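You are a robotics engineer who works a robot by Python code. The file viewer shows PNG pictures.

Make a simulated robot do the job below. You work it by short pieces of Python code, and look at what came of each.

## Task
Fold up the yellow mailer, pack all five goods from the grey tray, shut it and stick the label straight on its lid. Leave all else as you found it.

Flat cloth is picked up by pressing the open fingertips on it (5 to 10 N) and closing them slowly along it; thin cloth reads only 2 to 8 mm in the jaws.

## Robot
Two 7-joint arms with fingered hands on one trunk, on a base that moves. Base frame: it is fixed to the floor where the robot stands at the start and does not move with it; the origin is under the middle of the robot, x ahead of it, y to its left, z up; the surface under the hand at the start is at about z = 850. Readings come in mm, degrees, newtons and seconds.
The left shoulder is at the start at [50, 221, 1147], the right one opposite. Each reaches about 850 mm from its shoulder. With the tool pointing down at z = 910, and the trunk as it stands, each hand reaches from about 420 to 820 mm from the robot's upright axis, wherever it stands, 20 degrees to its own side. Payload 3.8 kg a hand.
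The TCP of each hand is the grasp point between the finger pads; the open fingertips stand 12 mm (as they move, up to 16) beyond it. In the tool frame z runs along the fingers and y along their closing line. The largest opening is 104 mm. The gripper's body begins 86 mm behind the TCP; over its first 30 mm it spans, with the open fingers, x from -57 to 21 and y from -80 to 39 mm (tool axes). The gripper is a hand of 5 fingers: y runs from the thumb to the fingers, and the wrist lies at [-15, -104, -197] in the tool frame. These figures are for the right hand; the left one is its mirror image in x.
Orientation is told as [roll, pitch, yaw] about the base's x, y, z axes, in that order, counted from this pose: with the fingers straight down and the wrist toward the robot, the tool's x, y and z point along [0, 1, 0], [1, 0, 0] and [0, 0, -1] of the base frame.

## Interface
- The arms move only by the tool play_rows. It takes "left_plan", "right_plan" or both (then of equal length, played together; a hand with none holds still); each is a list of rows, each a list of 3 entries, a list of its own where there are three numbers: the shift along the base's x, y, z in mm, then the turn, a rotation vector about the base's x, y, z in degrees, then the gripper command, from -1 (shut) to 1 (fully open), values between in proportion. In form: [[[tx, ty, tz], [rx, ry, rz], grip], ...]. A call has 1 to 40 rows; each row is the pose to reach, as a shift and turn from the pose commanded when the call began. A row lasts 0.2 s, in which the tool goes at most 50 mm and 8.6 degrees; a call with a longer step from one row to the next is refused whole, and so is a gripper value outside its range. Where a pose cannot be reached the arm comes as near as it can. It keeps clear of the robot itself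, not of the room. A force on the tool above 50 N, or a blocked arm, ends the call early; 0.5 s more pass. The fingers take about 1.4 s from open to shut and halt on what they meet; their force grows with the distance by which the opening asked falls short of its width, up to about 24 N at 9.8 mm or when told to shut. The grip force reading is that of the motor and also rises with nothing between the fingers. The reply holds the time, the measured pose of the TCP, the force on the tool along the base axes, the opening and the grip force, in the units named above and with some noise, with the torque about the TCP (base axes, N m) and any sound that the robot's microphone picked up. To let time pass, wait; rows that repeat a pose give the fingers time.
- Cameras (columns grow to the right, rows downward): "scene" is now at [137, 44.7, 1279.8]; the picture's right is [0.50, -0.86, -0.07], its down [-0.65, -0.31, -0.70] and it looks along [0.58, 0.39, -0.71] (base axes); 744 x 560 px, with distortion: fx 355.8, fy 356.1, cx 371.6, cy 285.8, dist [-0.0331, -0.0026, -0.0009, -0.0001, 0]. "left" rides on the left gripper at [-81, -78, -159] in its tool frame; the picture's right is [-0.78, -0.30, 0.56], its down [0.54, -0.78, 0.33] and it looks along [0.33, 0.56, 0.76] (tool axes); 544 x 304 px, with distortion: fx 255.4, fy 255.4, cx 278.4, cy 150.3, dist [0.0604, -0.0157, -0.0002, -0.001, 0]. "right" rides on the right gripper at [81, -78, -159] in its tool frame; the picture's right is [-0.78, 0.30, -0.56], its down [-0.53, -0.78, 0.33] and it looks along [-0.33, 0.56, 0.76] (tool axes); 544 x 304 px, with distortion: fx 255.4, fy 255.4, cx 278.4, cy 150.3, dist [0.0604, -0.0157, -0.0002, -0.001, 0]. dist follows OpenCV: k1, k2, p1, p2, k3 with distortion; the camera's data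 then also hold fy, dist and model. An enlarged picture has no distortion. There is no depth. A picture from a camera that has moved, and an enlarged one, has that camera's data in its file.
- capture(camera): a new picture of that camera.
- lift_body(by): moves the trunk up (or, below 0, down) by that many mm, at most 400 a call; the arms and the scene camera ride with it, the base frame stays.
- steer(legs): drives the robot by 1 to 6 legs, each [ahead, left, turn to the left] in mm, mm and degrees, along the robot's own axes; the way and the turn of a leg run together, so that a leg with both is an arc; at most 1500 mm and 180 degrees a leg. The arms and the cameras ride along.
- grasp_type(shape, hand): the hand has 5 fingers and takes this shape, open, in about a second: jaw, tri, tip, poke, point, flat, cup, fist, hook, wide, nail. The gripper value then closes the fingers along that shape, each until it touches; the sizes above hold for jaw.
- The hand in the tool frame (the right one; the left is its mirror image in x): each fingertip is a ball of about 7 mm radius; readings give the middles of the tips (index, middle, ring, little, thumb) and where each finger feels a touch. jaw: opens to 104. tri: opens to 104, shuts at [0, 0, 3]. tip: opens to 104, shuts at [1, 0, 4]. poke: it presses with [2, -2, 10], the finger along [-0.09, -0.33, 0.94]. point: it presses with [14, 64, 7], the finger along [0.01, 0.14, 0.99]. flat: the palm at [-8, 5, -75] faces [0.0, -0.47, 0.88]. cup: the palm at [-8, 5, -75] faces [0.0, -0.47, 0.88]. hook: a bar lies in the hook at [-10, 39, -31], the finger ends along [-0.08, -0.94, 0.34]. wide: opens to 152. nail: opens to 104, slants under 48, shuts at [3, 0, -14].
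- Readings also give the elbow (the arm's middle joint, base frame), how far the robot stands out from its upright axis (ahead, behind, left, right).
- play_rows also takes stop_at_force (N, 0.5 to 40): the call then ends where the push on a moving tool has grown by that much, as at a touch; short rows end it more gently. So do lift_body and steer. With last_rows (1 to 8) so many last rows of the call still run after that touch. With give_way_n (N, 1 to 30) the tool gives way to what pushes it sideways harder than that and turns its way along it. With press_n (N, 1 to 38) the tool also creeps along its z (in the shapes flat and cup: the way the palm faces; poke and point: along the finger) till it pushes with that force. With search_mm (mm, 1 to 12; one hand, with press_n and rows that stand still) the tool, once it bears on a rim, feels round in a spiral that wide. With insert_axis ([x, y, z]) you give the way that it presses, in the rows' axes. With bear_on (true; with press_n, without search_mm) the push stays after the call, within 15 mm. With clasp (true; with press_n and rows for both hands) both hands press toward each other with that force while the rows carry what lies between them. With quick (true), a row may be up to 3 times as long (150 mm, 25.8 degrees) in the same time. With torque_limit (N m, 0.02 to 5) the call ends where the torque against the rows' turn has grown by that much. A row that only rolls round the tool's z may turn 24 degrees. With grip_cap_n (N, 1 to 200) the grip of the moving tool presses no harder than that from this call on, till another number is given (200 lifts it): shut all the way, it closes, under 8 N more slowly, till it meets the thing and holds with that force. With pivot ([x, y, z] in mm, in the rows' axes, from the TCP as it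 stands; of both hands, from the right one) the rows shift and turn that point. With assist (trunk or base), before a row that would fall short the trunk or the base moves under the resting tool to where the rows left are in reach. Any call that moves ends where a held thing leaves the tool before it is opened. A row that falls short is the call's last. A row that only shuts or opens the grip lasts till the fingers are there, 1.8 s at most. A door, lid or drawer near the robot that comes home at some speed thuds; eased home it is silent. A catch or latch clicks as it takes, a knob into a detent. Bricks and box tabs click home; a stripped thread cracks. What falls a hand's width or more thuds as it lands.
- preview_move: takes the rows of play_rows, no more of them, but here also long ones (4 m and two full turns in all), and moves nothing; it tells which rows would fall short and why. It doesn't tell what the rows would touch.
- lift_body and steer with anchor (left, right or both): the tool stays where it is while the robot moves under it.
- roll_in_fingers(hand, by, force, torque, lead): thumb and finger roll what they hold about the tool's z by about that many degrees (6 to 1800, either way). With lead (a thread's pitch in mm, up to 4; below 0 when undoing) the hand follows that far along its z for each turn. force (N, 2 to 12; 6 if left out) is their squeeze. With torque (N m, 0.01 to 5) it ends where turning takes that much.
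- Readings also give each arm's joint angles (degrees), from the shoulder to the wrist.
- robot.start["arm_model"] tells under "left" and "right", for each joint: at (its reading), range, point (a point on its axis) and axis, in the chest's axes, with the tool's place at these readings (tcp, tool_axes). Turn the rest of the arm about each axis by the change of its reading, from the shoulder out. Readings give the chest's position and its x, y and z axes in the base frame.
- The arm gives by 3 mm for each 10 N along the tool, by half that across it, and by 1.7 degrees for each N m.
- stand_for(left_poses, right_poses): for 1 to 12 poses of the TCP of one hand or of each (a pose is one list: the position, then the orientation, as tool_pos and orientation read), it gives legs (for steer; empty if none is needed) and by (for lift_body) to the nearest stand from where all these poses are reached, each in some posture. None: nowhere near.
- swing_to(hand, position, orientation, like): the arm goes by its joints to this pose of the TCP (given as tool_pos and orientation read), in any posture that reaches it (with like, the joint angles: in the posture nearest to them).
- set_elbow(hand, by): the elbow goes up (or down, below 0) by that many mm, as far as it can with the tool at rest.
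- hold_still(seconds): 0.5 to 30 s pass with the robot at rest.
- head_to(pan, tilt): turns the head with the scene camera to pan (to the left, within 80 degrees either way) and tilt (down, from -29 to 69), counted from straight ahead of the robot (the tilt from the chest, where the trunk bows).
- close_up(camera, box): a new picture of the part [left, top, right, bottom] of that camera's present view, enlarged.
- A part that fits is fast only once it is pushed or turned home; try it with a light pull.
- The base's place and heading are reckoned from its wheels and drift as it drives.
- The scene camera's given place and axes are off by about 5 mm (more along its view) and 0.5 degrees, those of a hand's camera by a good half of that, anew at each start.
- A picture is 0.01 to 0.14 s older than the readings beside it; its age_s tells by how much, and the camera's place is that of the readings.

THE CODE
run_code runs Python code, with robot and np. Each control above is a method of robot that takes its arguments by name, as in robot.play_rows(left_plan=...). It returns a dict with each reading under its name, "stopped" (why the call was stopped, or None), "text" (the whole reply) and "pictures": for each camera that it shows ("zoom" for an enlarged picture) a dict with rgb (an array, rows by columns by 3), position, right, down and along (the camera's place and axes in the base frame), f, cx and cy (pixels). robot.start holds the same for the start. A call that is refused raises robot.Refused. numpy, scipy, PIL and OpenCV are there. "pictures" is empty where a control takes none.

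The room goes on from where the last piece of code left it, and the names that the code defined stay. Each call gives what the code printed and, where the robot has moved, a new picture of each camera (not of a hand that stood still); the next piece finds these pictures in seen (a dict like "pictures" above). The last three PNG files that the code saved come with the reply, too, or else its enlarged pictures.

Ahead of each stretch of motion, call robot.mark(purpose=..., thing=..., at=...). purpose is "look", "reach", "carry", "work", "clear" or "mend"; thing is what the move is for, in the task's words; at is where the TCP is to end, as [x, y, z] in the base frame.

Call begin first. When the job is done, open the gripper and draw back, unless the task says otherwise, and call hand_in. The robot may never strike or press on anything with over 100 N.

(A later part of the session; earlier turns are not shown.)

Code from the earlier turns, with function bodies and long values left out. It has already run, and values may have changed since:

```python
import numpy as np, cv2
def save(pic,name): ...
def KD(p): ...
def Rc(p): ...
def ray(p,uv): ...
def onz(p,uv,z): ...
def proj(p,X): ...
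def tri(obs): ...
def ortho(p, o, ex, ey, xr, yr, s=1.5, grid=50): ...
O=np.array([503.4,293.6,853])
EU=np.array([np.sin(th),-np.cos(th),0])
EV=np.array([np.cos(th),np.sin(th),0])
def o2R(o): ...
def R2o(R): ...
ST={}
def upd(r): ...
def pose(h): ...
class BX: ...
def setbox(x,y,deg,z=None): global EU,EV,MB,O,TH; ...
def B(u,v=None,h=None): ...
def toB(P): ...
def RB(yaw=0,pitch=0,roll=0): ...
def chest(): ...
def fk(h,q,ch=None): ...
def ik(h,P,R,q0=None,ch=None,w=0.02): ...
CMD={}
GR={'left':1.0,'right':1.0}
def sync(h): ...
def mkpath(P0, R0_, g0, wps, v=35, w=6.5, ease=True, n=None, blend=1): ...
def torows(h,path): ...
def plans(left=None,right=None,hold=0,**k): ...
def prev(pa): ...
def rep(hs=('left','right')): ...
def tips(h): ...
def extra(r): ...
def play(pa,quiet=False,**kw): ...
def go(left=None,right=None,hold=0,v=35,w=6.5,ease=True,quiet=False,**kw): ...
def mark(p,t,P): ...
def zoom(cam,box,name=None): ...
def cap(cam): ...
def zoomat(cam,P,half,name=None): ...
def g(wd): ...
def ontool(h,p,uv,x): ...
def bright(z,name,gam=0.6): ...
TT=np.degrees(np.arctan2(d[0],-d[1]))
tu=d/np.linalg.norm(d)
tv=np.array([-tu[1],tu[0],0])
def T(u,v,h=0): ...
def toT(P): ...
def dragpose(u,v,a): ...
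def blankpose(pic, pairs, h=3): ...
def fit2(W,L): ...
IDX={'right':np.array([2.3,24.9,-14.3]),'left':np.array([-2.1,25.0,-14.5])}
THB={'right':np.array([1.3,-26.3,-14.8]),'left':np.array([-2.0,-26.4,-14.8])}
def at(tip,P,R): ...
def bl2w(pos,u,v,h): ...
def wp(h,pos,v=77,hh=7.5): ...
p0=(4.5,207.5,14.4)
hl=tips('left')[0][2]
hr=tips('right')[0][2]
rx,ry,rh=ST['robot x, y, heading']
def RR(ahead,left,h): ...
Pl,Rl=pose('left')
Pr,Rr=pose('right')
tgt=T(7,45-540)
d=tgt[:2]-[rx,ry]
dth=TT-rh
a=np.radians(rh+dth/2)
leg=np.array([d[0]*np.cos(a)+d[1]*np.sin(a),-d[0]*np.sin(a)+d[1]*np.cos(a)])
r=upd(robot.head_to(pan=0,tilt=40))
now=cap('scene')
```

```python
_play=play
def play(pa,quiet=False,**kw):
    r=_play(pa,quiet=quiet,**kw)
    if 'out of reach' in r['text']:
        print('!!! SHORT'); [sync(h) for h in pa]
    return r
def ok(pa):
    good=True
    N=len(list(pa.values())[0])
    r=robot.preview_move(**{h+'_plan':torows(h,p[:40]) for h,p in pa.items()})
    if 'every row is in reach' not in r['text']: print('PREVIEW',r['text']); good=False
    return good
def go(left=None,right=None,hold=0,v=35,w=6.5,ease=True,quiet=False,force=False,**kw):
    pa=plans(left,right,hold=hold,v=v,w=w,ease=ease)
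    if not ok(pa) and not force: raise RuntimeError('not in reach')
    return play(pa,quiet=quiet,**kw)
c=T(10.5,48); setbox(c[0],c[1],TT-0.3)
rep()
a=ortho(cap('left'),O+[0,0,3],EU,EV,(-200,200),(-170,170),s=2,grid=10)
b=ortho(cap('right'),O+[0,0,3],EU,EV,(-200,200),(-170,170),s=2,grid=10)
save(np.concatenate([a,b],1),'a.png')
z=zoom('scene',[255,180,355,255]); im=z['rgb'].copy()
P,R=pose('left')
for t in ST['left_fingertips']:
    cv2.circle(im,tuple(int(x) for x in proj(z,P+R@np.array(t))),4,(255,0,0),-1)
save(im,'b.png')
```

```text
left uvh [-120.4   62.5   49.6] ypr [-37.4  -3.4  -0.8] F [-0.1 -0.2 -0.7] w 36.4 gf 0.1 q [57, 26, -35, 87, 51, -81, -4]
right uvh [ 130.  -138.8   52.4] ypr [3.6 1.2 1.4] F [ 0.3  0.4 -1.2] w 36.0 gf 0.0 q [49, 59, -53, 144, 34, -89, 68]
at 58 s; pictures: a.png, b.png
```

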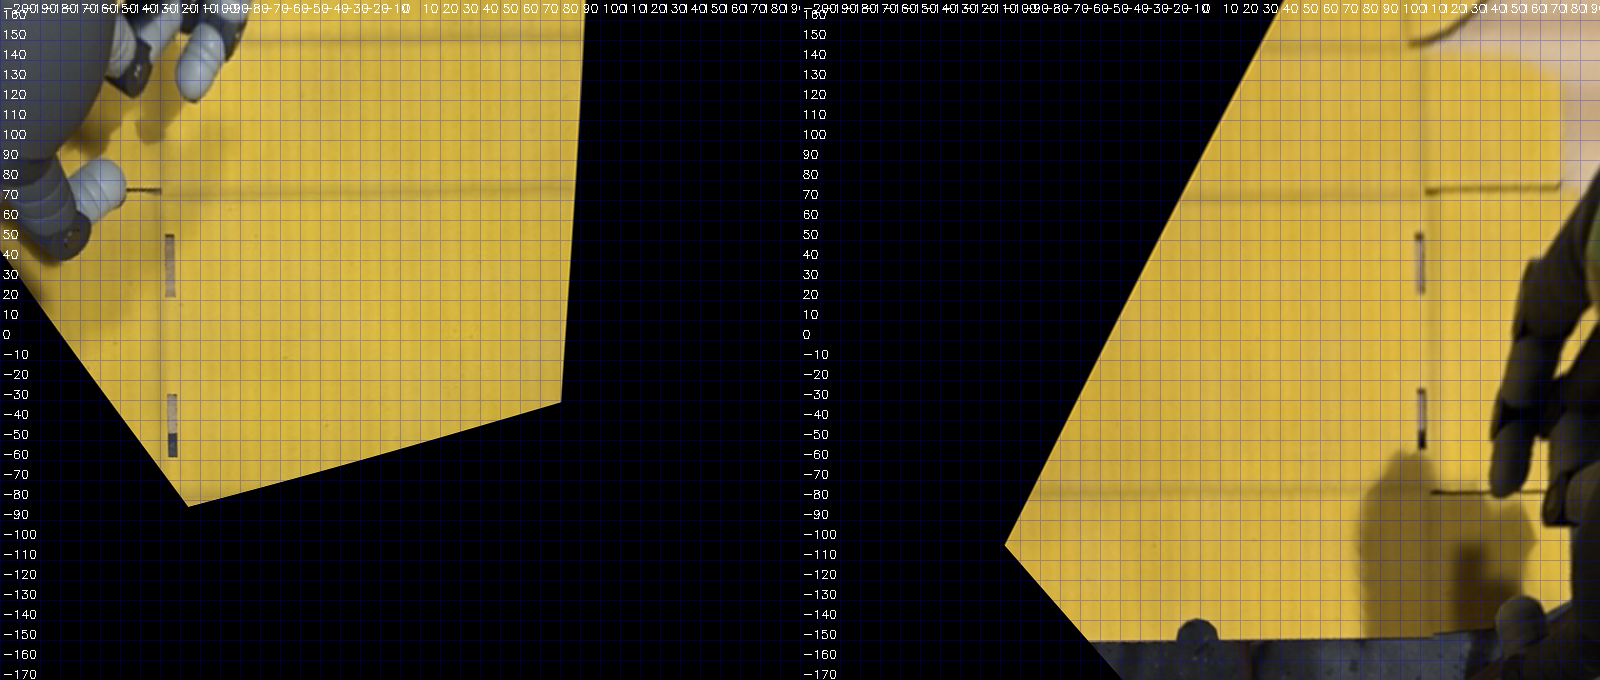

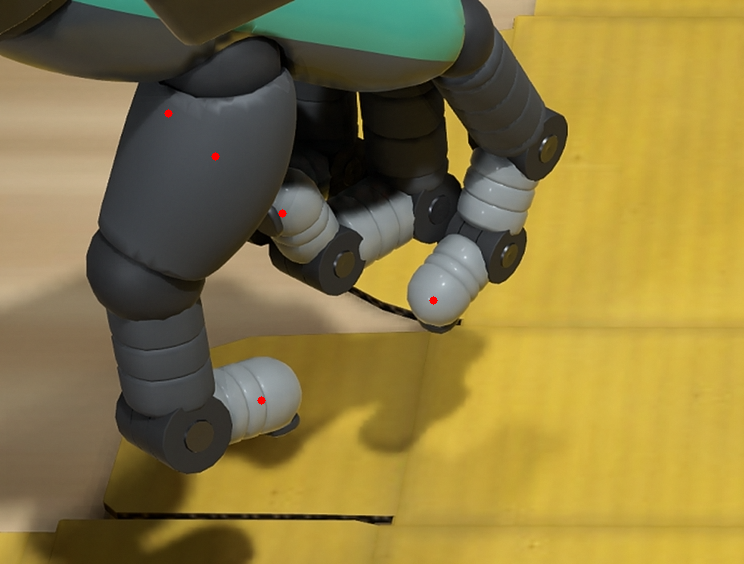

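```python
c=B(-2,-2,0); setbox(c[0],c[1],TH+0.3)
h4=r'''
ANG=dict(f=0,efl=0,efr=0,b=0,ebl=0,ebr=0,lid=0,wl=0,wr=0,t=0,sl=0,sl1=0,sl2=0,sr=0,sr1=0,sr2=0,tilt=0)
W_,D_=118.7,74.5
def panels(**kw):
    A=dict(ANG); A.update(kw); out={}
    def child(par,o,a,dirn,ang):
        po,px,py,pn=par; oo=po+o[0]*px+o[1]*py
        ax=a[0]*px+a[1]*py; d=dirn[0]*px+dirn[1]*py; t=np.radians(ang)
        return (oo,ax,d*np.cos(t)+pn*np.sin(t),pn*np.cos(t)-d*np.sin(t))
    t=np.radians(A['tilt']); ey=np.array([0,np.cos(t),-np.sin(t)]); en=np.array([0,np.sin(t),np.cos(t)])
    base=(np.array([0,D_,2.5])-D_*ey,np.array([1.,0,0]),ey,en)
    rect=lambda w,l:[(-w,0),(w,0),(w,l),(-w,l)]
    out['base']=(base,[(-W_,-D_),(W_,-D_),(W_,D_),(-W_,D_)])
    ear=[(2,0),(2,66),(6,70),(57,70),(70,45),(73.5,0)]
    for nm,s in(('f',-1),('b',1)):
        p=child(base,(0,s*D_),(1,0),(0,s),A[nm]); out[nm]=(p,rect(W_,75))
        for sd,k in(('l',-1),('r',1)): out['e'+nm+sd]=(child(p,(k*W_,0),(0,1),(k,0),A['e'+nm+sd]),ear)
    lid=child(out['b'][0],(0,75),(1,0),(0,1),A['lid']); out['lid']=(lid,rect(110,143.5))
    wing=[(1,0),(7,20),(24,40),(61,66),(114,66),(137,0)]
    for sd,k in(('l',-1),('r',1)):
        out['w'+sd]=(child(lid,(k*110,0),(0,1),(k,0),A['w'+sd]),wing)
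        p=child(base,(k*W_,0),(0,1),(k,0),A['s'+sd]); out['s'+sd]=(p,rect(76,78.5))
        p=child(p,(0,78.5),(1,0),(0,1),A['s'+sd+'1']); out['s'+sd+'1']=(p,rect(72,7))
        p=child(p,(0,7),(1,0),(0,1),A['s'+sd+'2']); out['s'+sd+'2']=(p,[(-72,0),(72,0),(68.5,72.5),(-68.5,72.5)])
    out['t']=(child(lid,(0,143.5),(1,0),(0,1),A['t']),[(-105,0),(105,0),(105,52),(98,65),(86,69.5),(-86,69.5),(-98,65),(-105,52)])
    return out
def ppt(pn,x,y,n=0):
    (o,px,py,nn),_=pn; return o+x*px+y*py+n*nn
def pverts(pn): return np.array([ppt(pn,x,y) for x,y in pn[1]])
def pdist(pn,X):
    (o,px,py,nn),poly=pn; d=np.atleast_2d(X)-o; c=np.array(poly,np.float32)
    e=np.array([max(0,-cv2.pointPolygonTest(c,(float(a),float(b)),True)) for a,b in zip(d@px,d@py)])
    return np.hypot(e,d@nn)
def chain(name,pts,n=3):
    o=[]
    for a,b in zip(pts[:-1],pts[1:]):
        for t in np.linspace(0,1,n,endpoint=False): o.append((name,np.array(a)*(1-t)+np.array(b)*t))
    o.append((name,np.array(pts[-1],float))); return o
def handmodel(shape='nail'):
    body=chain('palm',[(2,18,-92,18),(0,-30,-118,22),(-10,-65,-150,36),(-15,-104,-197,48)])+chain('palm',[(-38,15,-92,18),(-35,-30,-118,22)])+chain('cam',[(81,-78,-159,24),(92,-97,-184,26)],2)+chain('cam',[(80,-97,-184,12),(20,-90,-170,12)])
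    if shape=='nail':
        f=[('itip',np.array((2,25,-14.5,7.)))]+chain('idx',[(2,35,-18,7.5),(2,44,-21,9),(1,57,-42,10),(0,32,-82,11)])+[('ttip',np.array((1,-26.3,-14.8,7.5)))]+chain('thb',[(1,-37,-19,8),(1,-47,-24,10),(0,-46,-58,13),(0,-35,-95,18)])
        for x,dz in((-9,0),(-25,-8),(-38,-14)): f+=chain('curl',[(x,-4,-47+dz,7),(x-3,12,-33+dz,9),(x-5,34,-42+dz,10),(x-7,28,-85,10)],2)
    else:
        y=shape/2+7.5
        f=[('ttip',np.array((0,-y,2.5,7.5)))]+chain('thb',[(0,-y-5,-20,10),(0,-max(y,40)-3,-52,13),(0,-35,-95,18)])
        for x,z in((6,3.5),(-11,4),(-28,0),(-43,-16)): f+=[('itip',np.array((x,y,z,7.)))]+chain('fin',[(x,y+5,z-19,9),(x,max(y,35)+5,z-43,10),(x,32,-85,11)],2)
    return body+f
def hs(h,P,R,shape='nail'):
    m=handmodel(shape); a=np.array([x[1] for x in m]); X=a[:,:3].copy()
    if h=='left': X[:,0]*=-1
    return [x[0] for x in m],toB(P+X@R.T),a[:,3]
def clear(h,P,R,pn,shape='nail',lim=12,skip=()):
    nm,X,r=hs(h,P,R,shape); res={}
    for k,p in pn.items():
        if k in skip: continue
        d=pdist(p,X)-r
        for n_,x in zip(nm,d):
            if x<lim: res[(n_,k)]=min(res.get((n_,k),99),round(float(x),1))
    return res
def hh(Pl,Rl,Pr,Rr,sl='nail',sr='nail'):
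    n1,X1,r1=hs('left',Pl,Rl,sl); n2,X2,r2=hs('right',Pr,Rr,sr)
    d=np.linalg.norm(X1[:,None]-X2[None],axis=2)-r1[:,None]-r2[None]; i,j=np.unravel_index(d.argmin(),d.shape); return round(d.min()),n1[i],n2[j]
def overlay(pic,name=None,col=(255,0,0),only=None,**kw):
    im=np.ascontiguousarray(pic['rgb']).astype(np.uint8).copy()
    for k,p in panels(**kw).items():
        if only and k not in only: continue
        V=pverts(p); V=np.vstack([V,V[:1]]); Q=np.vstack([np.linspace(a,b,6) for a,b in zip(V[:-1],V[1:])])
        uv=proj(pic,B(Q))
        for a,b in zip(uv[:-1],uv[1:]):
            if min(a.min(),b.min())>-3000: cv2.line(im,tuple((a*8).astype(int).tolist()),tuple((b*8).astype(int).tolist()),col,1,cv2.LINE_AA,3)
    if name: save(im,name)
    return im
'''
open('h4.py','w').write(h4); exec(h4)
overlay(zoom('scene',[170,150,570,400]),'a.png')
for o in[(-55,0,0),(-40,0,0),(-55,0,10),(-70,0,10),(-30,-10,0)]:
    R=RB(*o); P=B(-45,114,-4); q,e1,e2=ik('left',P,R)
    print(o,q,round(e1,1),toB(fk('left',q)[2][3]))
    for tl in(45,55,62): print('   ',tl,clear('left',P,R,panels(tilt=tl,b=tl),lim=25,skip=('b','lid','ebl')))
```

```text
(-55, 0, 0) [ 62.9  11.6 -38.4  60.   56.1 -69.8 -30.8] 0.0 [-263.1 -235.3  147.4]
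    45 {('ttip', 'base'): 17.5, ('thb', 'base'): 10.7}
    55 {('cam', 'base'): 9.5, ('ttip', 'base'): 17.5, ('thb', 'base'): 9.6, ('cam', 'f'): 0.9}
    62 {('cam', 'base'): -3.0, ('ttip', 'base'): 17.5, ('thb', 'base'): 8.6, ('cam', 'f'): -23.5, ('cam', 'efl'): 21.1}
(-40, 0, 0) [ 60.   13.6 -40.6  68.1  46.  -67.6  -9.8] 0.0 [-272.2 -244.5  135.5]
    45 {('ttip', 'base'): 13.0, ('thb', 'base'): 4.4}
    55 {('cam', 'base'): 9.2, ('ttip', 'base'): 13.0, ('thb', 'base'): 2.4, ('cam', 'f'): -1.1}
    62 {('palm', 'base'): 20.9, ('cam', 'base'): -2.9, ('ttip', 'base'): 13.0, ('thb', 'base'): 0.7, ('palm', 'f'): 14.7, ('cam', 'f'): -25.6, ('palm', 'efl'): 14.5, ('palm', 'sl'): 20.7}
(-55, 0, 10) [ 60.4  15.  -43.2  69.8  48.7 -66.  -26.1] 0.0 [-278.1 -244.9  136.9]
    45 {('cam', 'base'): 9.0, ('ttip', 'base'): 15.4, ('thb', 'base'): 7.9, ('cam', 'f'): 3.8}
    55 {('cam', 'base'): -8.0, ('ttip', 'base'): 15.4, ('thb', 'base'): 6.5, ('cam', 'f'): -23.6}
    62 {('palm', 'base'): 16.1, ('cam', 'base'): -0.3, ('ttip', 'base'): 15.4, ('thb', 'base'): 5.3, ('palm', 'f'): 9.4, ('cam', 'f'): -8.6, ('palm', 'efl'): 9.4, ('palm', 'sl'): 16.5}
(-70, 0, 10) [ 62.3  12.9 -40.   62.6  58.6 -69.2 -47.6] 0.0 [-268.9 -237.7  145.1]
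    45 {('cam', 'base'): 11.2, ('ttip', 'base'): 20.8, ('thb', 'base'): 15.2, ('cam', 'f'): 9.3, ('cam', 'efl'): 16.9}
    55 {('cam', 'base'): -9.8, ('ttip', 'base'): 20.8, ('thb', 'base'): 15.0, ('cam', 'f'): -24.1, ('cam', 'efl'): -1.5, ('cam', 'sl'): 15.3}
    62 {('cam', 'base'): -5.3, ('ttip', 'base'): 20.8, ('thb', 'base'): 14.4, ('cam', 'f'): -10.1, ('cam', 'efl'): 4.9, ('cam', 'sl'): 17.1}
(-30, -10, 0) [ 66.3   8.4 -43.7  59.2  40.5 -75.4   1.3] 0.0 [-244.6 -225.9  159.9]
    45 {('ttip', 'base'): 15.2, ('thb', 'base'): 9.7}
    55 {('ttip', 'base'): 15.2, ('thb', 'base'): 6.6}
    62 {('cam', 'base'): 17.5, ('ttip', 'base'): 15.0, ('thb', 'base'): 4.1, ('cam', 'f'): 9.6}
at 58 s; pictures: a.png
```

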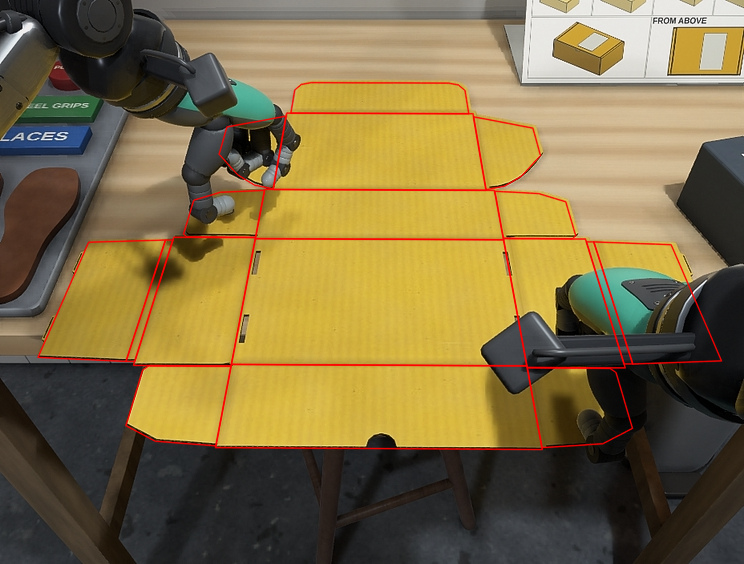

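```python
RL=RB(-50,0,-10); PL=B(-45,114,-4)
q,e1,e2=ik('left',PL,RL); print(q,e1)
def arc_back(t,u=40,pitch=22,yaw=0):
    e=7+9*min(t,40)/40
    pn=panels(tilt=t,b=t); c=ppt(pn['f'],u,75-e,-10); R=RB(yaw,pitch,0)
    return at(THB['right'],B(c),R),R,pn
for pitch in(15,25):
  q=None
  for t in(-3,0,10,20,30,40,50,58):
    P,R,pn=arc_back(t,pitch=pitch); q,e1,e2=ik('right',P,R,q)
    print(pitch,t,toB(P),q,round(e1,1),clear('right',P,R,pn,lim=8),clear('left',PL,RL,pn,lim=15,skip=('b','lid','ebl')),hh(PL,RL,P,R))
```

```text
[ 64.7   9.2 -34.2  52.2  59.7 -72.  -28.7] 0.012052004742568349
15 -3 [  41.3 -113.1  -26.4] [ 44.8  38.  -74.4 130.3  -5.5 -90.4  77.9] 0.0 {('idx', 'base'): 1.4, ('itip', 'f'): -6.6, ('idx', 'f'): -1.6, ('ttip', 'f'): 2.5, ('thb', 'f'): 1.5, ('curl', 'f'): 6.8} {('thb', 'base'): 10.9} (164, 'cam', 'idx')
15 0 [  41.3 -113.3  -15. ] [ 45.5  37.8 -73.5 131.6  -4.2 -91.8  77.1] 0.0 {('idx', 'base'): 4.7, ('itip', 'f'): -4.0, ('idx', 'f'): 1.5, ('ttip', 'f'): 2.5, ('thb', 'f'): 1.8} {('thb', 'base'): 10.9} (157, 'cam', 'idx')
15 10 [  41.3 -109.5   22.5] [ 48.5  36.8 -69.9 134.3   0.7 -96.2  74.3] 0.0 {('itip', 'f'): 4.4, ('ttip', 'f'): 2.5, ('thb', 'f'): 2.9} {('thb', 'base'): 10.9} (134, 'cam', 'idx')
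15 20 [ 41.3 -99.4  58.3] [ 52.   35.2 -65.7 135.1   6.1 -99.7  71.5] 0.0 {('ttip', 'f'): 2.5, ('thb', 'f'): 4.7} {('thb', 'base'): 10.9} (113, 'cam', 'idx')
15 30 [ 41.3 -83.3  91.5] [  55.8   33.2  -61.5  133.7   11.3 -102.    68.5] 0.0 {('ttip', 'f'): 2.5, ('thb', 'f'): 6.6} {('thb', 'base'): 10.9} (96, 'cam', 'idx')
15 40 [ 41.3 -62.  121.1] [  59.7   31.2  -57.8  130.4   15.9 -102.8   65.5] 0.0 {('ttip', 'f'): 2.5} {('thb', 'base'): 10.8} (85, 'cam', 'idx')
15 50 [ 41.3 -37.6 147.9] [  63.5   29.1  -54.9  125.8   19.4 -102.7   62.4] 0.0 {('ttip', 'f'): 2.5} {('thb', 'base'): 10.1} (81, 'cam', 'idx')
15 58 [ 41.3 -15.  166.1] [  66.4   27.4  -53.2  121.1   21.6 -101.6   59.9] 0.0 {('ttip', 'f'): 2.5} {('thb', 'base'): 9.1} (82, 'cam', 'idx')
25 -3 [  41.3 -112.3  -21.2] [ 42.3  38.9 -78.8 131.1 -20.6 -88.8  81.4] 0.0 {('itip', 'f'): 1.9, ('ttip', 'f'): 2.5, ('thb', 'f'): 3.4} {('thb', 'base'): 10.9} (163, 'cam', 'idx')
25 0 [  41.3 -112.4   -9.8] [ 42.9  38.9 -78.  132.5 -19.3 -90.   80.3] 0.0 {('itip', 'f'): 4.4, ('ttip', 'f'): 2.5, ('thb', 'f'): 3.6} {('thb', 'base'): 10.9} (156, 'cam', 'idx')
25 10 [  41.3 -108.6   27.6] [ 45.7  38.1 -74.5 136.  -14.5 -93.9  76.7] 0.0 {('ttip', 'f'): 2.5, ('thb', 'f'): 4.8} {('thb', 'base'): 10.9} (134, 'cam', 'idx')
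25 20 [ 41.3 -98.5  63.5] [ 49.1  36.7 -70.2 137.6  -8.7 -97.   73.2] 0.0 {('ttip', 'f'): 2.5, ('thb', 'f'): 6.6} {('thb', 'base'): 10.9} (114, 'cam', 'idx')
25 30 [ 41.3 -82.5  96.7] [ 52.7  34.9 -65.6 137.   -2.8 -98.9  69.9] 0.0 {('ttip', 'f'): 2.5} {('thb', 'base'): 10.9} (99, 'cam', 'idx')
25 40 [ 41.3 -61.2 126.2] [ 56.5  33.  -61.3 134.5   2.6 -99.4  66.8] 0.0 {('ttip', 'f'): 2.5} {('thb', 'base'): 10.8} (90, 'cam', 'idx')
25 50 [ 41.3 -36.8 153.1] [ 60.2  31.1 -57.8 130.6   7.1 -99.   63.8] 0.0 {('ttip', 'f'): 2.5} {('thb', 'base'): 10.1} (84, 'cam', 'idx')
25 58 [ 41.3 -14.1 171.3] [ 63.   29.6 -55.6 126.4  10.  -97.7  61.5] 0.0 {('ttip', 'f'): 2.5} {('thb', 'base'): 9.1} (85, 'cam', 'itip')
at 58 s; pictures: none, as the robot has not moved
```

```python
Rr=RB(0,29,0)
def thb(u,v,h,R,hand='right'): return at(THB[hand],B(u,v,h),R)
mark('reach','yellow mailer',thb(40,-142,-9,Rr))
go(left=[(B(-50,112,35),RL,None),(B(-45,114,1),None,None,14)],
   right=[(thb(70,-163,35,RB(0,18,0)),RB(0,18,0),None),(thb(40,-165,-9.5,Rr),Rr,None,18)],v=25)
go(left=[(None,None,None)],hold=3,press_n=12,bear_on=True); print(tips('left')[[0,4]])
go(right=[(thb(40,-142,-9.5,Rr),None,None)],v=10); print(tips('right')[[0,4]])
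z=zoom('right',[180,130,380,290]); bright(z,'a.png')
```

```text
PREVIEW right hand would fall short: row 2, 3 (row 2: joint 4 at its end (1 is at the shoulder); short by 17.0 mm and 5.0 degrees; another posture of the arm reaches the last pose; with assist the robot looks for a place from which the rows are in reach)
left fingertips at the last pose, as now bent (base frame): [[465.0, 301.0, 866.0], [450.0, 332.0, 897.0], [458.0, 348.0, 902.0], [464.0, 358.0, 907.0], [423.0, 331.0, 867.0]]
right fingertips at the last pose, as now bent (base frame): [[240.0, 174.0, 864.0], [204.0, 153.0, 879.0], [201.0, 136.0, 885.0], [200.0, 124.0, 890.0], [197.0, 162.0, 840.0]]
Traceback (most recent call last):
  File "code31", line 5, in <module>
    go(left=[(B(-50,112,35),RL,None),(B(-45,114,1),None,None,14)],
    ~~^^^^^^^^^^^^^^^^^^^^^^^^^^^^^^^^^^^^^^^^^^^^^^^^^^^^^^^^^^^^
  File "code28", line 16, in go
    if not ok(pa) and not force: raise RuntimeError('not in reach')
                                 ^^^^^^^^^^^^^^^^^^^^^^^^^^^^^^^^^^
RuntimeError: not in reach
at 58 s; pictures: scene
```

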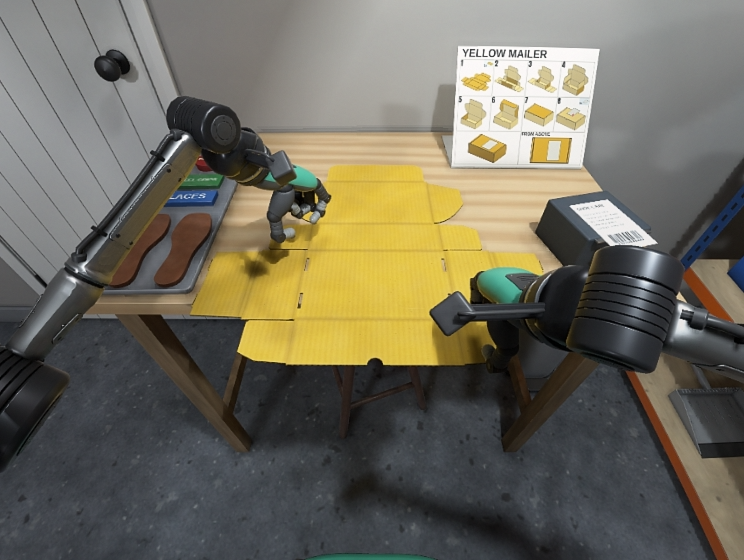

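```python
go(left=[(B(-50,112,35),RL,None),(B(-45,114,1),None,None,14)],
   right=[(B(75,-125,35),RB(0,6,0),None),(thb(40,-163,22,RB(0,18,0)),RB(0,18,0),None),(thb(40,-164,-9.5,Rr),Rr,None,18)],v=25)
go(left=[(None,None,None)],hold=3,press_n=12,bear_on=True); print(tips('left')[[0,4]])
go(right=[(thb(40,-142,-9.5,Rr),None,None)],v=10); print(tips('right')[[0,4]])
z=zoom('right',[180,130,380,290]); bright(z,'a.png')
```

```text
> left joints allow a turn about the tool's z of: [20.0, -110.0]
  > right joints allow a turn about the tool's z of: [80.0, -330.0]
left uvh [-46.9 114.4   1.6] ypr [-50.  -0. -10.] F [0.4 0.2 0.6] w 36.4 gf 0.0 q [65, 10, -35, 53, 61, -72, -28]
right uvh [  41.2 -133.9  -10.2] ypr [ 0.4 29.4 -0.2] F [0.3 0.2 0.6] w 36.0 gf 0.1 q [45, 40, -86, 135, -27, -93, 85]
  > left_mean force: [-0.18, 2.14, 7.1]
  > left_still pressing with: 12
  > left_touch: [[3.2, 20.7, -8.7], -, -, -, [3.3, -27.9, -8.3]]
  > right_mean force: [0.2, 0.11, -0.12]
  > left joints allow a turn about the tool's z of: [20.0, -110.0]
left uvh [-45.  112.5  -4.8] ypr [-49.9   0.3  -9.6] F [-2.6 -0.1 12.2] w 37.0 gf 0.0 q [65, 10, -35, 53, 61, -71, -28]
[[-26.3 129.1   9.5]
 [-65.8  96.5  10.7]]
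  > left_still pressing with: 12
  > left_touch: [[3.1, 19.3, -7.2], -, -, -, [2.8, -27.3, -6.9]]
  > right joints allow a turn about the tool's z of: [80.0, -330.0]
right uvh [  41.6 -112.   -10.6] ypr [ 0.2 29.  -0.3] F [ 0.1 -0.7 -0.2] w 36.0 gf 0.1 q [46, 40, -84, 132, -24, -90, 85]
[[  39.3  -96.4   13.8]
 [  40.7 -141.8  -10.1]]
at 62 s; pictures: scene, right, left, a.png
```

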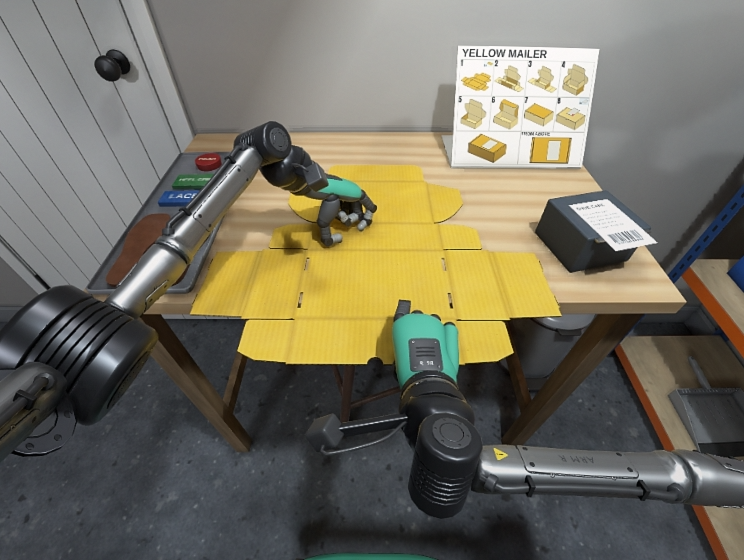

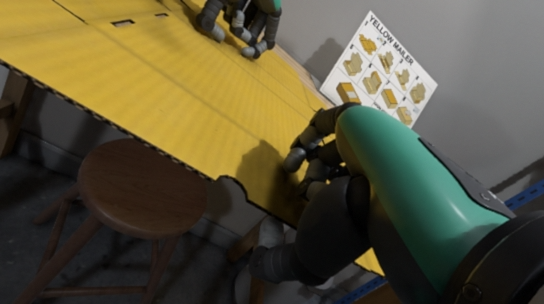

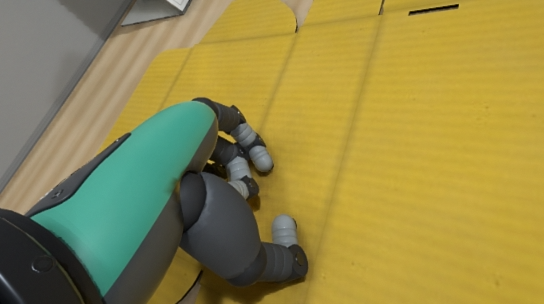

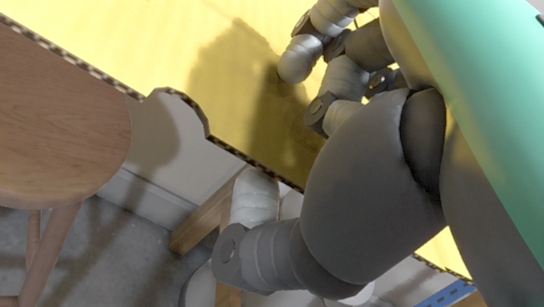

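```python
def ab(t): 
    P,R,_=arc_back(t,pitch=29-7*min(t,30)/30); return (P,R,None)
mark('work','yellow mailer',ab(55)[0])
go(right=[ab(t) for t in(0,5,10,15,20,25)],v=14,hold=2); print(tips('right')[[0,4]])
z=zoom('right',[180,130,380,290]); bright(z,'a.png')
overlay(zoom('scene',[130,130,620,460]),'b.png',tilt=25,b=25)
```

```text
> left_mean force: [1.21, 1.53, 11.64]
  > left_still pressing with: 12
  > left_touch: [[2.8, 21.5, -7.4], -, -, -, [3.0, -28.1, -8.3]]
  > right_mean force: [-1.32, -0.18, -1.16]
  > right_touch: [-, -, -, -, [2.2, -20.4, -19.2]]
  > right joints allow a turn about the tool's z of: [20.0, -270.0]
right uvh [ 41.4 -91.5  80.5] ypr [ 0.  23.3 -0.1] F [-0.4 -1.4 -1.1] w 35.6 gf 0.0 q [55, 37, -70, 137, -1, -99, 74]
[[  39.1  -73.6  103.3]
 [  40.3 -121.1   84. ]]
at 65 s; pictures: scene, right, a.png, b.png
```

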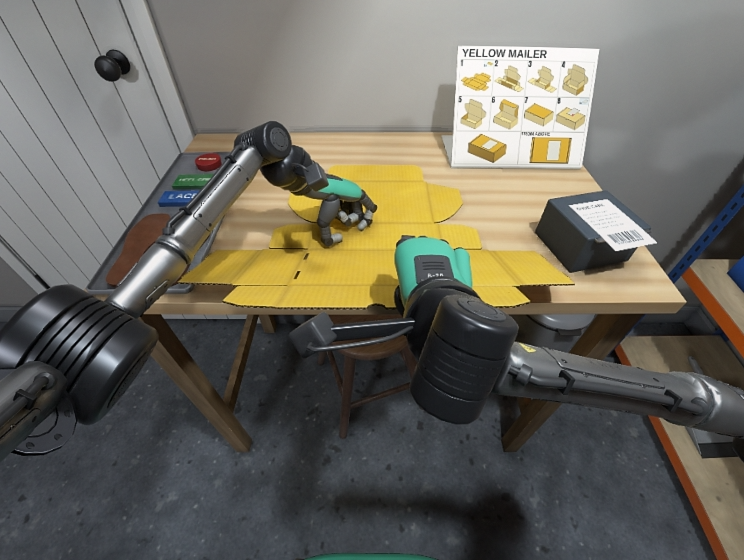

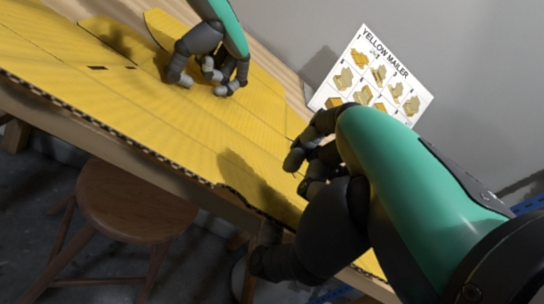

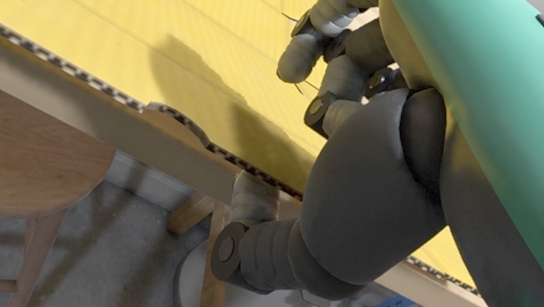

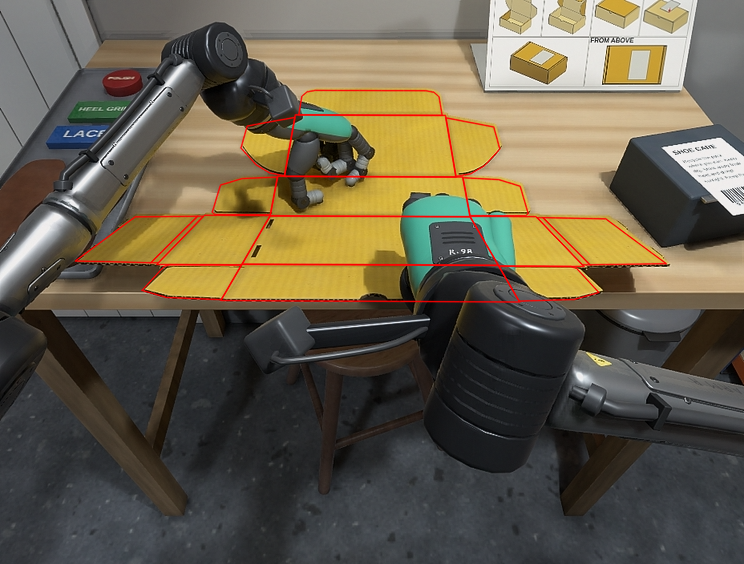

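```python
def forearm(h,q=None):
    pts=toB(fk(h,ST[h+'_joint angles'] if q is None else q)[2]); return np.linspace(pts[3],pts[5],25)
fa=forearm('left'); print(fa[[0,-1]])
for t in(25,30,35,40): print(t,{k:round(pdist(p,fa).min()) for k,p in panels(tilt=t,b=t).items() if pdist(p,fa).min()<90})
```

```text
[[-254.2 -229.4  156.8]
 [-155.3   83.2  187.9]]
25 {'efl': 84}
30 {'efl': 69}
35 {'efl': 55, 'sl': 86, 'sl1': 88, 'sl2': 88}
40 {'efl': 42, 'sl': 76, 'sl1': 79, 'sl2': 79}
at 65 s; pictures: none, as the robot has not moved
```

```python
mark('work','yellow mailer',ab(34)[0])
go(right=[ab(t) for t in(30,34)],v=14,hold=2)
sync('left'); GR['left']=g(36)
RL2=RB(-65,0,0); PL2=B(-45,18,22)
Lw=[(B(-45,112,25),None,None,15),(B(-50,95,75),RB(-55,0,-5),g(50)),(B(-50,45,70),RL2,g(75)),(PL2,None,g(88),16)]
Rw=[ab(34)+(1,)]+[ab(t) for t in(30,25,20,15,10,5,0)]
pl=mkpath(*CMD['left'],GR['left'],Lw,v=22); N=len(pl); print(N)
pr=[CMD['right']+(GR['right'],)]*3+mkpath(*CMD['right'],GR['right'],Rw,v=18,n=N-5); pr+= [pr[-1]]*2
for (P,R,gg),(Q,S,_) in zip(pl,pr):
    th_=toB(Q+S@THB['right']); t=np.degrees(np.arctan2(th_[2]+8,74.5-th_[1]))
    print(toB(P),round(t),clear('left',P,R,panels(tilt=t,b=max(t,27)),lim=10),hh(P,R,Q,S))
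```

```text
> left_mean force: [1.33, 1.75, 11.46]
  > left_still pressing with: 12
  > left_touch: [-, -, -, -, [3.3, -28.7, -8.5]]
  > right_mean force: [-1.42, -0.46, -0.91]
  > right_touch: [-, -, -, -, [0.5, -20.3, -19.7]]
  > right joints allow a turn about the tool's z of: [20.0, -260.0]
right uvh [ 40.9 -76.4 107. ] ypr [ 0.2 22.4 -0.1] F [ 1.  -1.3 -1.8] w 35.4 gf 0.1 q [58, 35, -65, 135, 5, -100, 71]
12
[-45.7 113.3   1.3] 34 {('itip', 'b'): 6.5, ('idx', 'b'): 9.5, ('ttip', 'b'): 6.0, ('thb', 'b'): 9.6} (93, 'cam', 'idx')
[-45.3 112.6  14.3] 34 {} (94, 'cam', 'idx')
[-45.5 110.3  30.1] 34 {} (95, 'cam', 'idx')
[-47.5 103.5  50. ] 31 {} (103, 'cam', 'idx')
[-49.5  96.7  70. ] 26 {} (122, 'cam', 'idx')
[-50.   79.3  73.4] 20 {} (132, 'cam', 'palm')
[-50.   58.2  71.3] 14 {} (136, 'cam', 'palm')
[-49.5  42.2  65. ] 8 {} (127, 'idx', 'idx')
[-48.1  34.7  51.7] 2 {} (123, 'idx', 'idx')
[-46.7  27.2  38.3] 0 {} (116, 'idx', 'idx')
[-45.4  20.4  26.3] 0 {} (110, 'idx', 'idx')
[-45.  18.  22.] 0 {} (107, 'idx', 'idx')
at 66 s; pictures: scene, right
```

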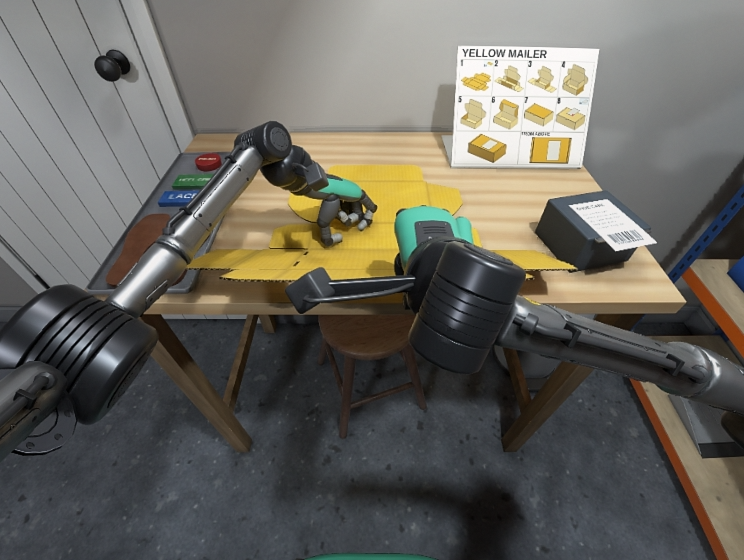

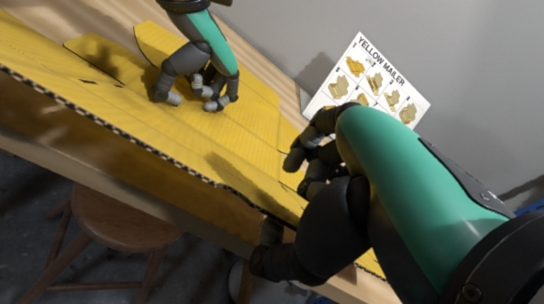

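```python
pl=[(P+np.array([0,0,4])*min(1,i/3),R,gg) for i,(P,R,gg) in enumerate(pl)]
pa={'left':pl,'right':pr}
mark('work','yellow mailer',PL2)
if ok(pa): play(pa)
sync('left'); print(tips('left')[[0,4]],tips('right')[[0,4]])
overlay(zoom('scene',[170,100,580,380]),'b.png',b=22)
```

```text
> left joints allow a turn about the tool's z of: [80.0, -110.0]
  > right joints allow a turn about the tool's z of: [80.0, -330.0]
left uvh [-44.2  15.   17.1] ypr [-64.8  -0.1  -0.2] F [0.5 0.8 0. ] w 88.4 gf 0.0 q [52, 22, -37, 89, 60, -79, -26]
right uvh [  42.3 -111.2   -8.5] ypr [ 0.  28.8 -0.3] F [-0.1 -0.3  0.5] w 35.2 gf 0.0 q [46, 40, -84, 132, -24, -91, 85]
[[  2.3  36.4  13.5]
 [-91.5  -7.3  14.4]] [[  40.   -95.4   15.9]
 [  41.2 -140.9   -7.9]]
at 69 s; pictures: scene, right, left, b.png
```

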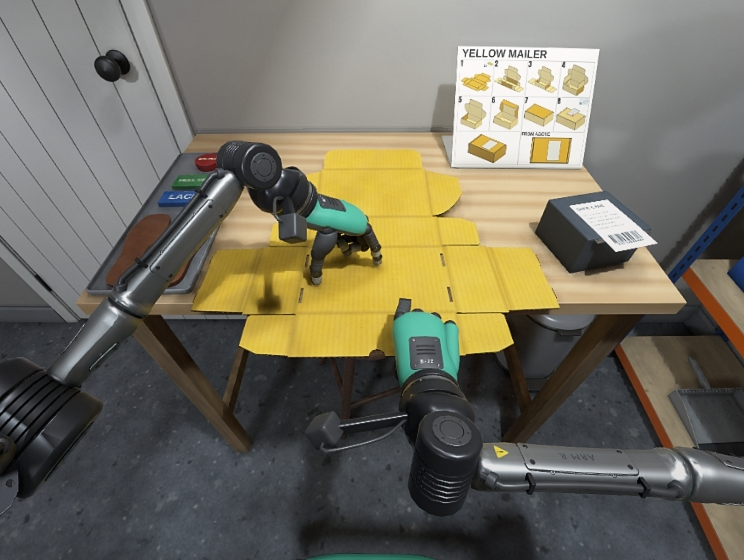

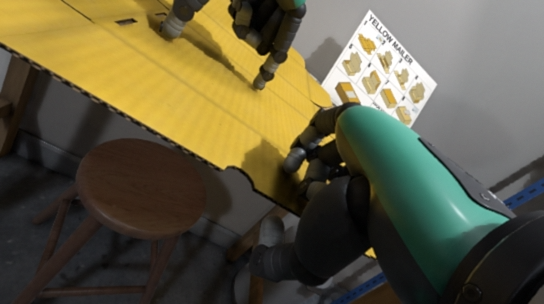

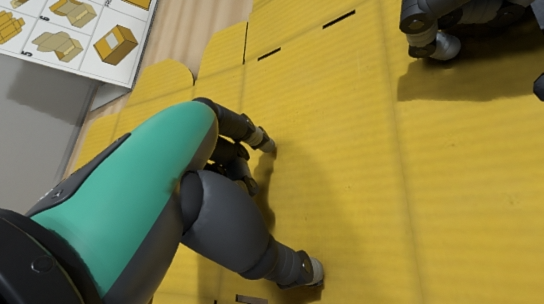

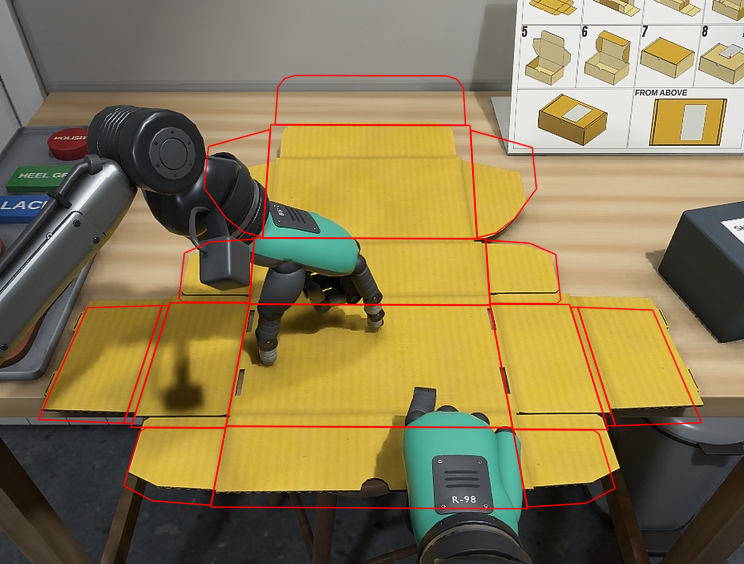

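```python
mark('work','yellow mailer',B(-44,15,8))
go(left=[(None,None,None)],hold=6,press_n=20,bear_on=True); print(tips('left')[[0,4]])
z=zoom('scene',[170,100,580,380]); overlay(z,'b.png',b=10)
save(ortho(z,O+[0,0,3],EU,EV,(-300,300),(-170,120),s=2,grid=10),'a.png')
```

```text
> left_mean force: [-0.24, 0.8, 14.72]
  > left_still pressing with: 20
  > left_touch: [[-3.1, 55.8, 10.5], -, -, -, [-3.3, -58.4, 8.7]]
  > right_mean force: [-0.02, -0.1, -0.01]
  > left joints allow a turn about the tool's z of: [80.0, -130.0]
left uvh [-42.2  17.6  12.9] ypr [-64.7   0.2   0.1] F [-1.5 -0.7 19.3] w 85.4 gf 0.1 q [51, 22, -37, 88, 60, -78, -27]
[[  4.2  39.1   9.6]
 [-90.6  -4.7   9.8]]
at 71 s; pictures: scene, left, b.png, a.png
```

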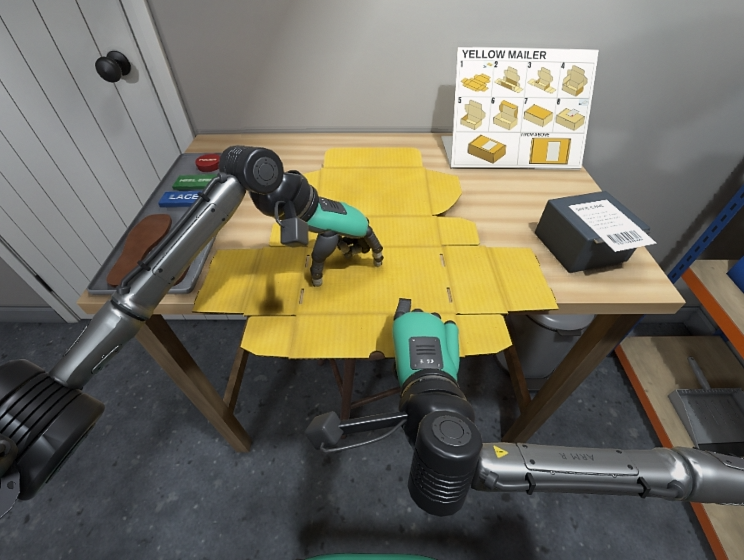

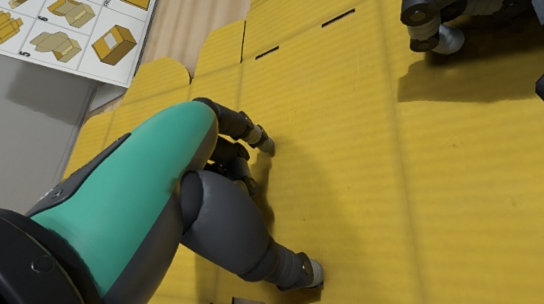

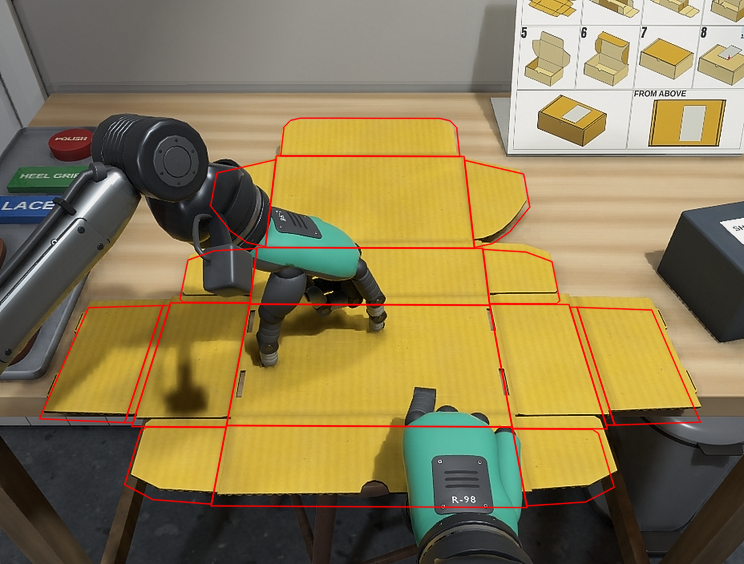

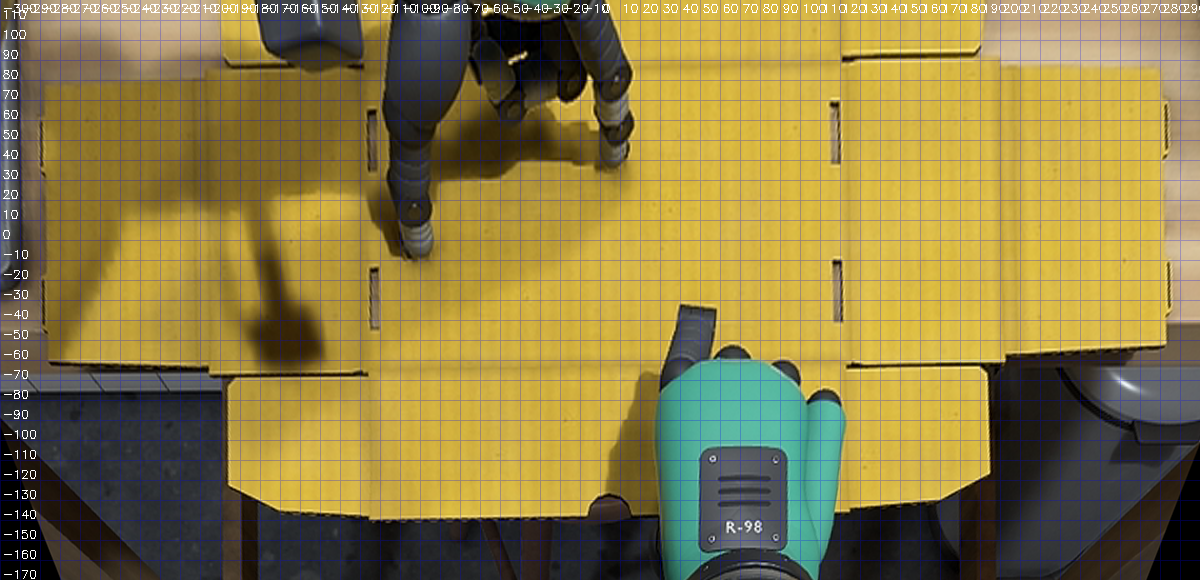

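```python
c=B(0.5,10,0); setbox(c[0],c[1],TH+0.8); ANG['b']=8.5
def arc_front(t,u=35):
    r=68-6*min(t,45)/45; pitch=29-24*min(t,110)/110
    pn=panels(f=t); c=ppt(pn['f'],u,r,-10); R=RB(0,pitch,0)
    return at(THB['right'],B(c),R),R,pn
PLn,RLn=pose('left'); q=None
for t in(0,15,30,45,60,75,90,105,120,130):
    P,R,pn=arc_front(t); q,e1,e2=ik('right',P,R,q)
    print(t,toB(P),q,round(e1,1),clear('right',P,R,pn,lim=8),clear('left',PLn,RLn,pn,shape=88,lim=15,skip=('base',)),hh(PLn,RLn,P,R,sl=88))
overlay(zoom('scene',[170,100,580,380]),'b.png')
```

```text
0 [  36.3 -112.3   -7.7] [ 47.3  39.4 -83.  130.6 -22.  -88.4  84.4] 0.0 {('itip', 'f'): 7.6, ('ttip', 'f'): 2.5, ('thb', 'f'): 4.3} {} (91, 'fin', 'idx')
15 [  36.3 -110.7    8. ] [ 49.1  39.1 -79.7 132.4 -14.9 -90.3  81.3] 0.0 {('ttip', 'f'): 2.5, ('thb', 'f'): 5.9} {} (84, 'fin', 'idx')
30 [  36.3 -105.    22.2] [ 51.   38.4 -76.  132.8  -7.4 -91.7  78.5] 0.0 {('ttip', 'f'): 2.5, ('thb', 'f'): 7.9} {} (76, 'fin', 'idx')
45 [ 36.3 -95.7  33.9] [ 53.1  37.4 -72.4 131.8  -0.1 -92.7  75.8] 0.0 {('ttip', 'f'): 2.5} {} (64, 'fin', 'idx')
60 [ 36.3 -84.8  44.2] [ 55.1  36.1 -68.9 129.8   6.8 -93.4  73.2] 0.0 {('ttip', 'f'): 2.5} {} (52, 'cam', 'cam')
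75 [ 36.3 -71.3  51.1] [ 57.   34.7 -66.  126.5  12.9 -93.5  70.5] 0.0 {('ttip', 'f'): 2.5} {} (32, 'cam', 'cam')
90 [ 36.3 -56.1  54.2] [ 58.7  33.1 -63.7 122.3  18.1 -93.2  67.9] 0.0 {('ttip', 'f'): 2.5} {} (15, 'cam', 'cam')
105 [ 36.3 -40.4  53. ] [ 60.1  31.3 -62.1 117.3  22.5 -92.5  65.2] 0.0 {('ttip', 'f'): 2.5} {} (2, 'cam', 'cam')
120 [ 36.3 -24.7  48.7] [ 60.9  30.1 -61.7 113.2  23.8 -90.8  63.5] 0.0 {('ttip', 'f'): 2.5} {('thb', 'f'): 9.6} (-4, 'cam', 'cam')
130 [ 36.3 -14.8  44. ] [ 61.1  29.6 -61.8 110.9  23.7 -89.2  62.8] 0.0 {('ttip', 'f'): 2.5} {('thb', 'f'): -0.4} (-7, 'cam', 'cam')
at 71 s; pictures: b.png
```

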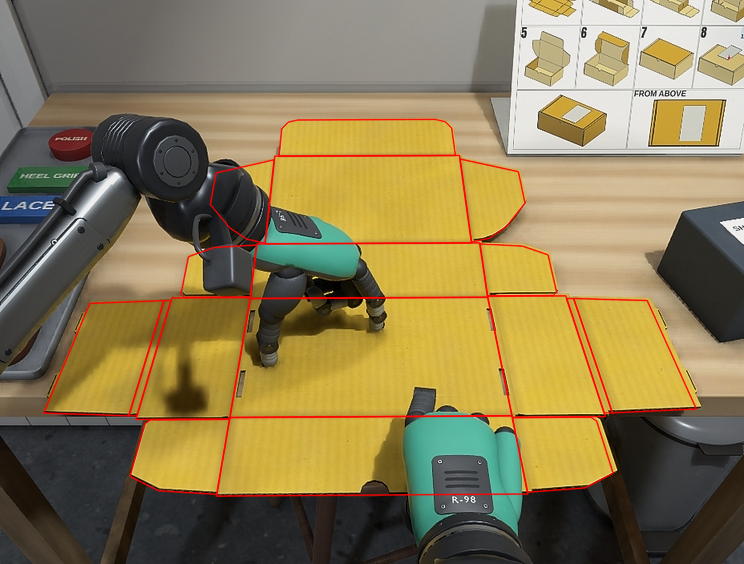

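```python
def arc_front(t,u=42):
    r=68-5*min(t,45)/45; pitch=29-13*min(t,110)/110; yaw=30*np.clip((t-20)/80,0,1)
    pn=panels(f=t); c=ppt(pn['f'],u,r,-10); R=RB(yaw,pitch,0)
    return at(THB['right'],B(c),R),R,pn
q=None
for t in(0,15,30,45,60,75,90,105,120,130):
    P,R,pn=arc_front(t); q,e1,e2=ik('right',P,R,q)
    print(t,toB(P),q,round(e1,1),clear('right',P,R,pn,lim=8),hh(PLn,RLn,P,R,sl=88))
```

```text
0 [  43.3 -112.3   -7.7] [ 47.3  41.  -82.8 131.3 -21.9 -87.7  84.7] 0.0 {('itip', 'f'): 7.6, ('ttip', 'f'): 2.5, ('thb', 'f'): 4.3} (93, 'fin', 'idx')
15 [  43.3 -111.     8.9] [ 48.8  40.9 -80.4 133.3 -16.9 -89.4  82.2] 0.0 {('ttip', 'f'): 2.5, ('thb', 'f'): 6.2} (89, 'fin', 'idx')
30 [  41.3 -105.4   24.1] [ 51.2  42.8 -77.8 134.9 -10.1 -86.1  78.9] 0.0 {('ttip', 'f'): 2.5} (80, 'palm', 'idx')
45 [ 38.4 -96.3  37. ] [ 54.1  45.4 -75.1 135.3  -1.9 -79.9  74.7] 0.0 {('ttip', 'f'): 2.5} (67, 'palm', 'idx')
60 [ 35.5 -85.4  48.1] [ 57.3  47.5 -72.8 134.3   6.8 -73.4  69.6] 0.0 {('ttip', 'f'): 2.4} (53, 'palm', 'idx')
75 [ 32.7 -72.1  55.9] [ 60.5  48.9 -71.3 131.6  15.8 -66.7  63.4] 0.0 {('ttip', 'f'): 2.4} (39, 'palm', 'idx')
90 [ 30.1 -57.4  59.7] [ 63.7  49.4 -70.7 127.6  24.8 -60.4  55.8] 0.0 {('ttip', 'f'): 2.4} (24, 'palm', 'idx')
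105 [ 28.4 -41.7  59.3] [ 66.3  48.5 -70.8 122.9  32.1 -56.4  49. ] 0.0 {('ttip', 'f'): 2.4} (10, 'fin', 'idx')
120 [ 28.4 -25.6  55.1] [ 67.2  46.9 -71.1 119.   33.9 -55.2  46.9] 0.0 {('ttip', 'f'): 2.4} (-1, 'fin', 'idx')
130 [ 28.4 -15.6  50.2] [ 67.3  45.9 -71.3 116.5  34.2 -53.9  45.9] 0.0 {('ttip', 'f'): 2.4} (-7, 'fin', 'idx')
at 71 s; pictures: none, as the robot has not moved
```

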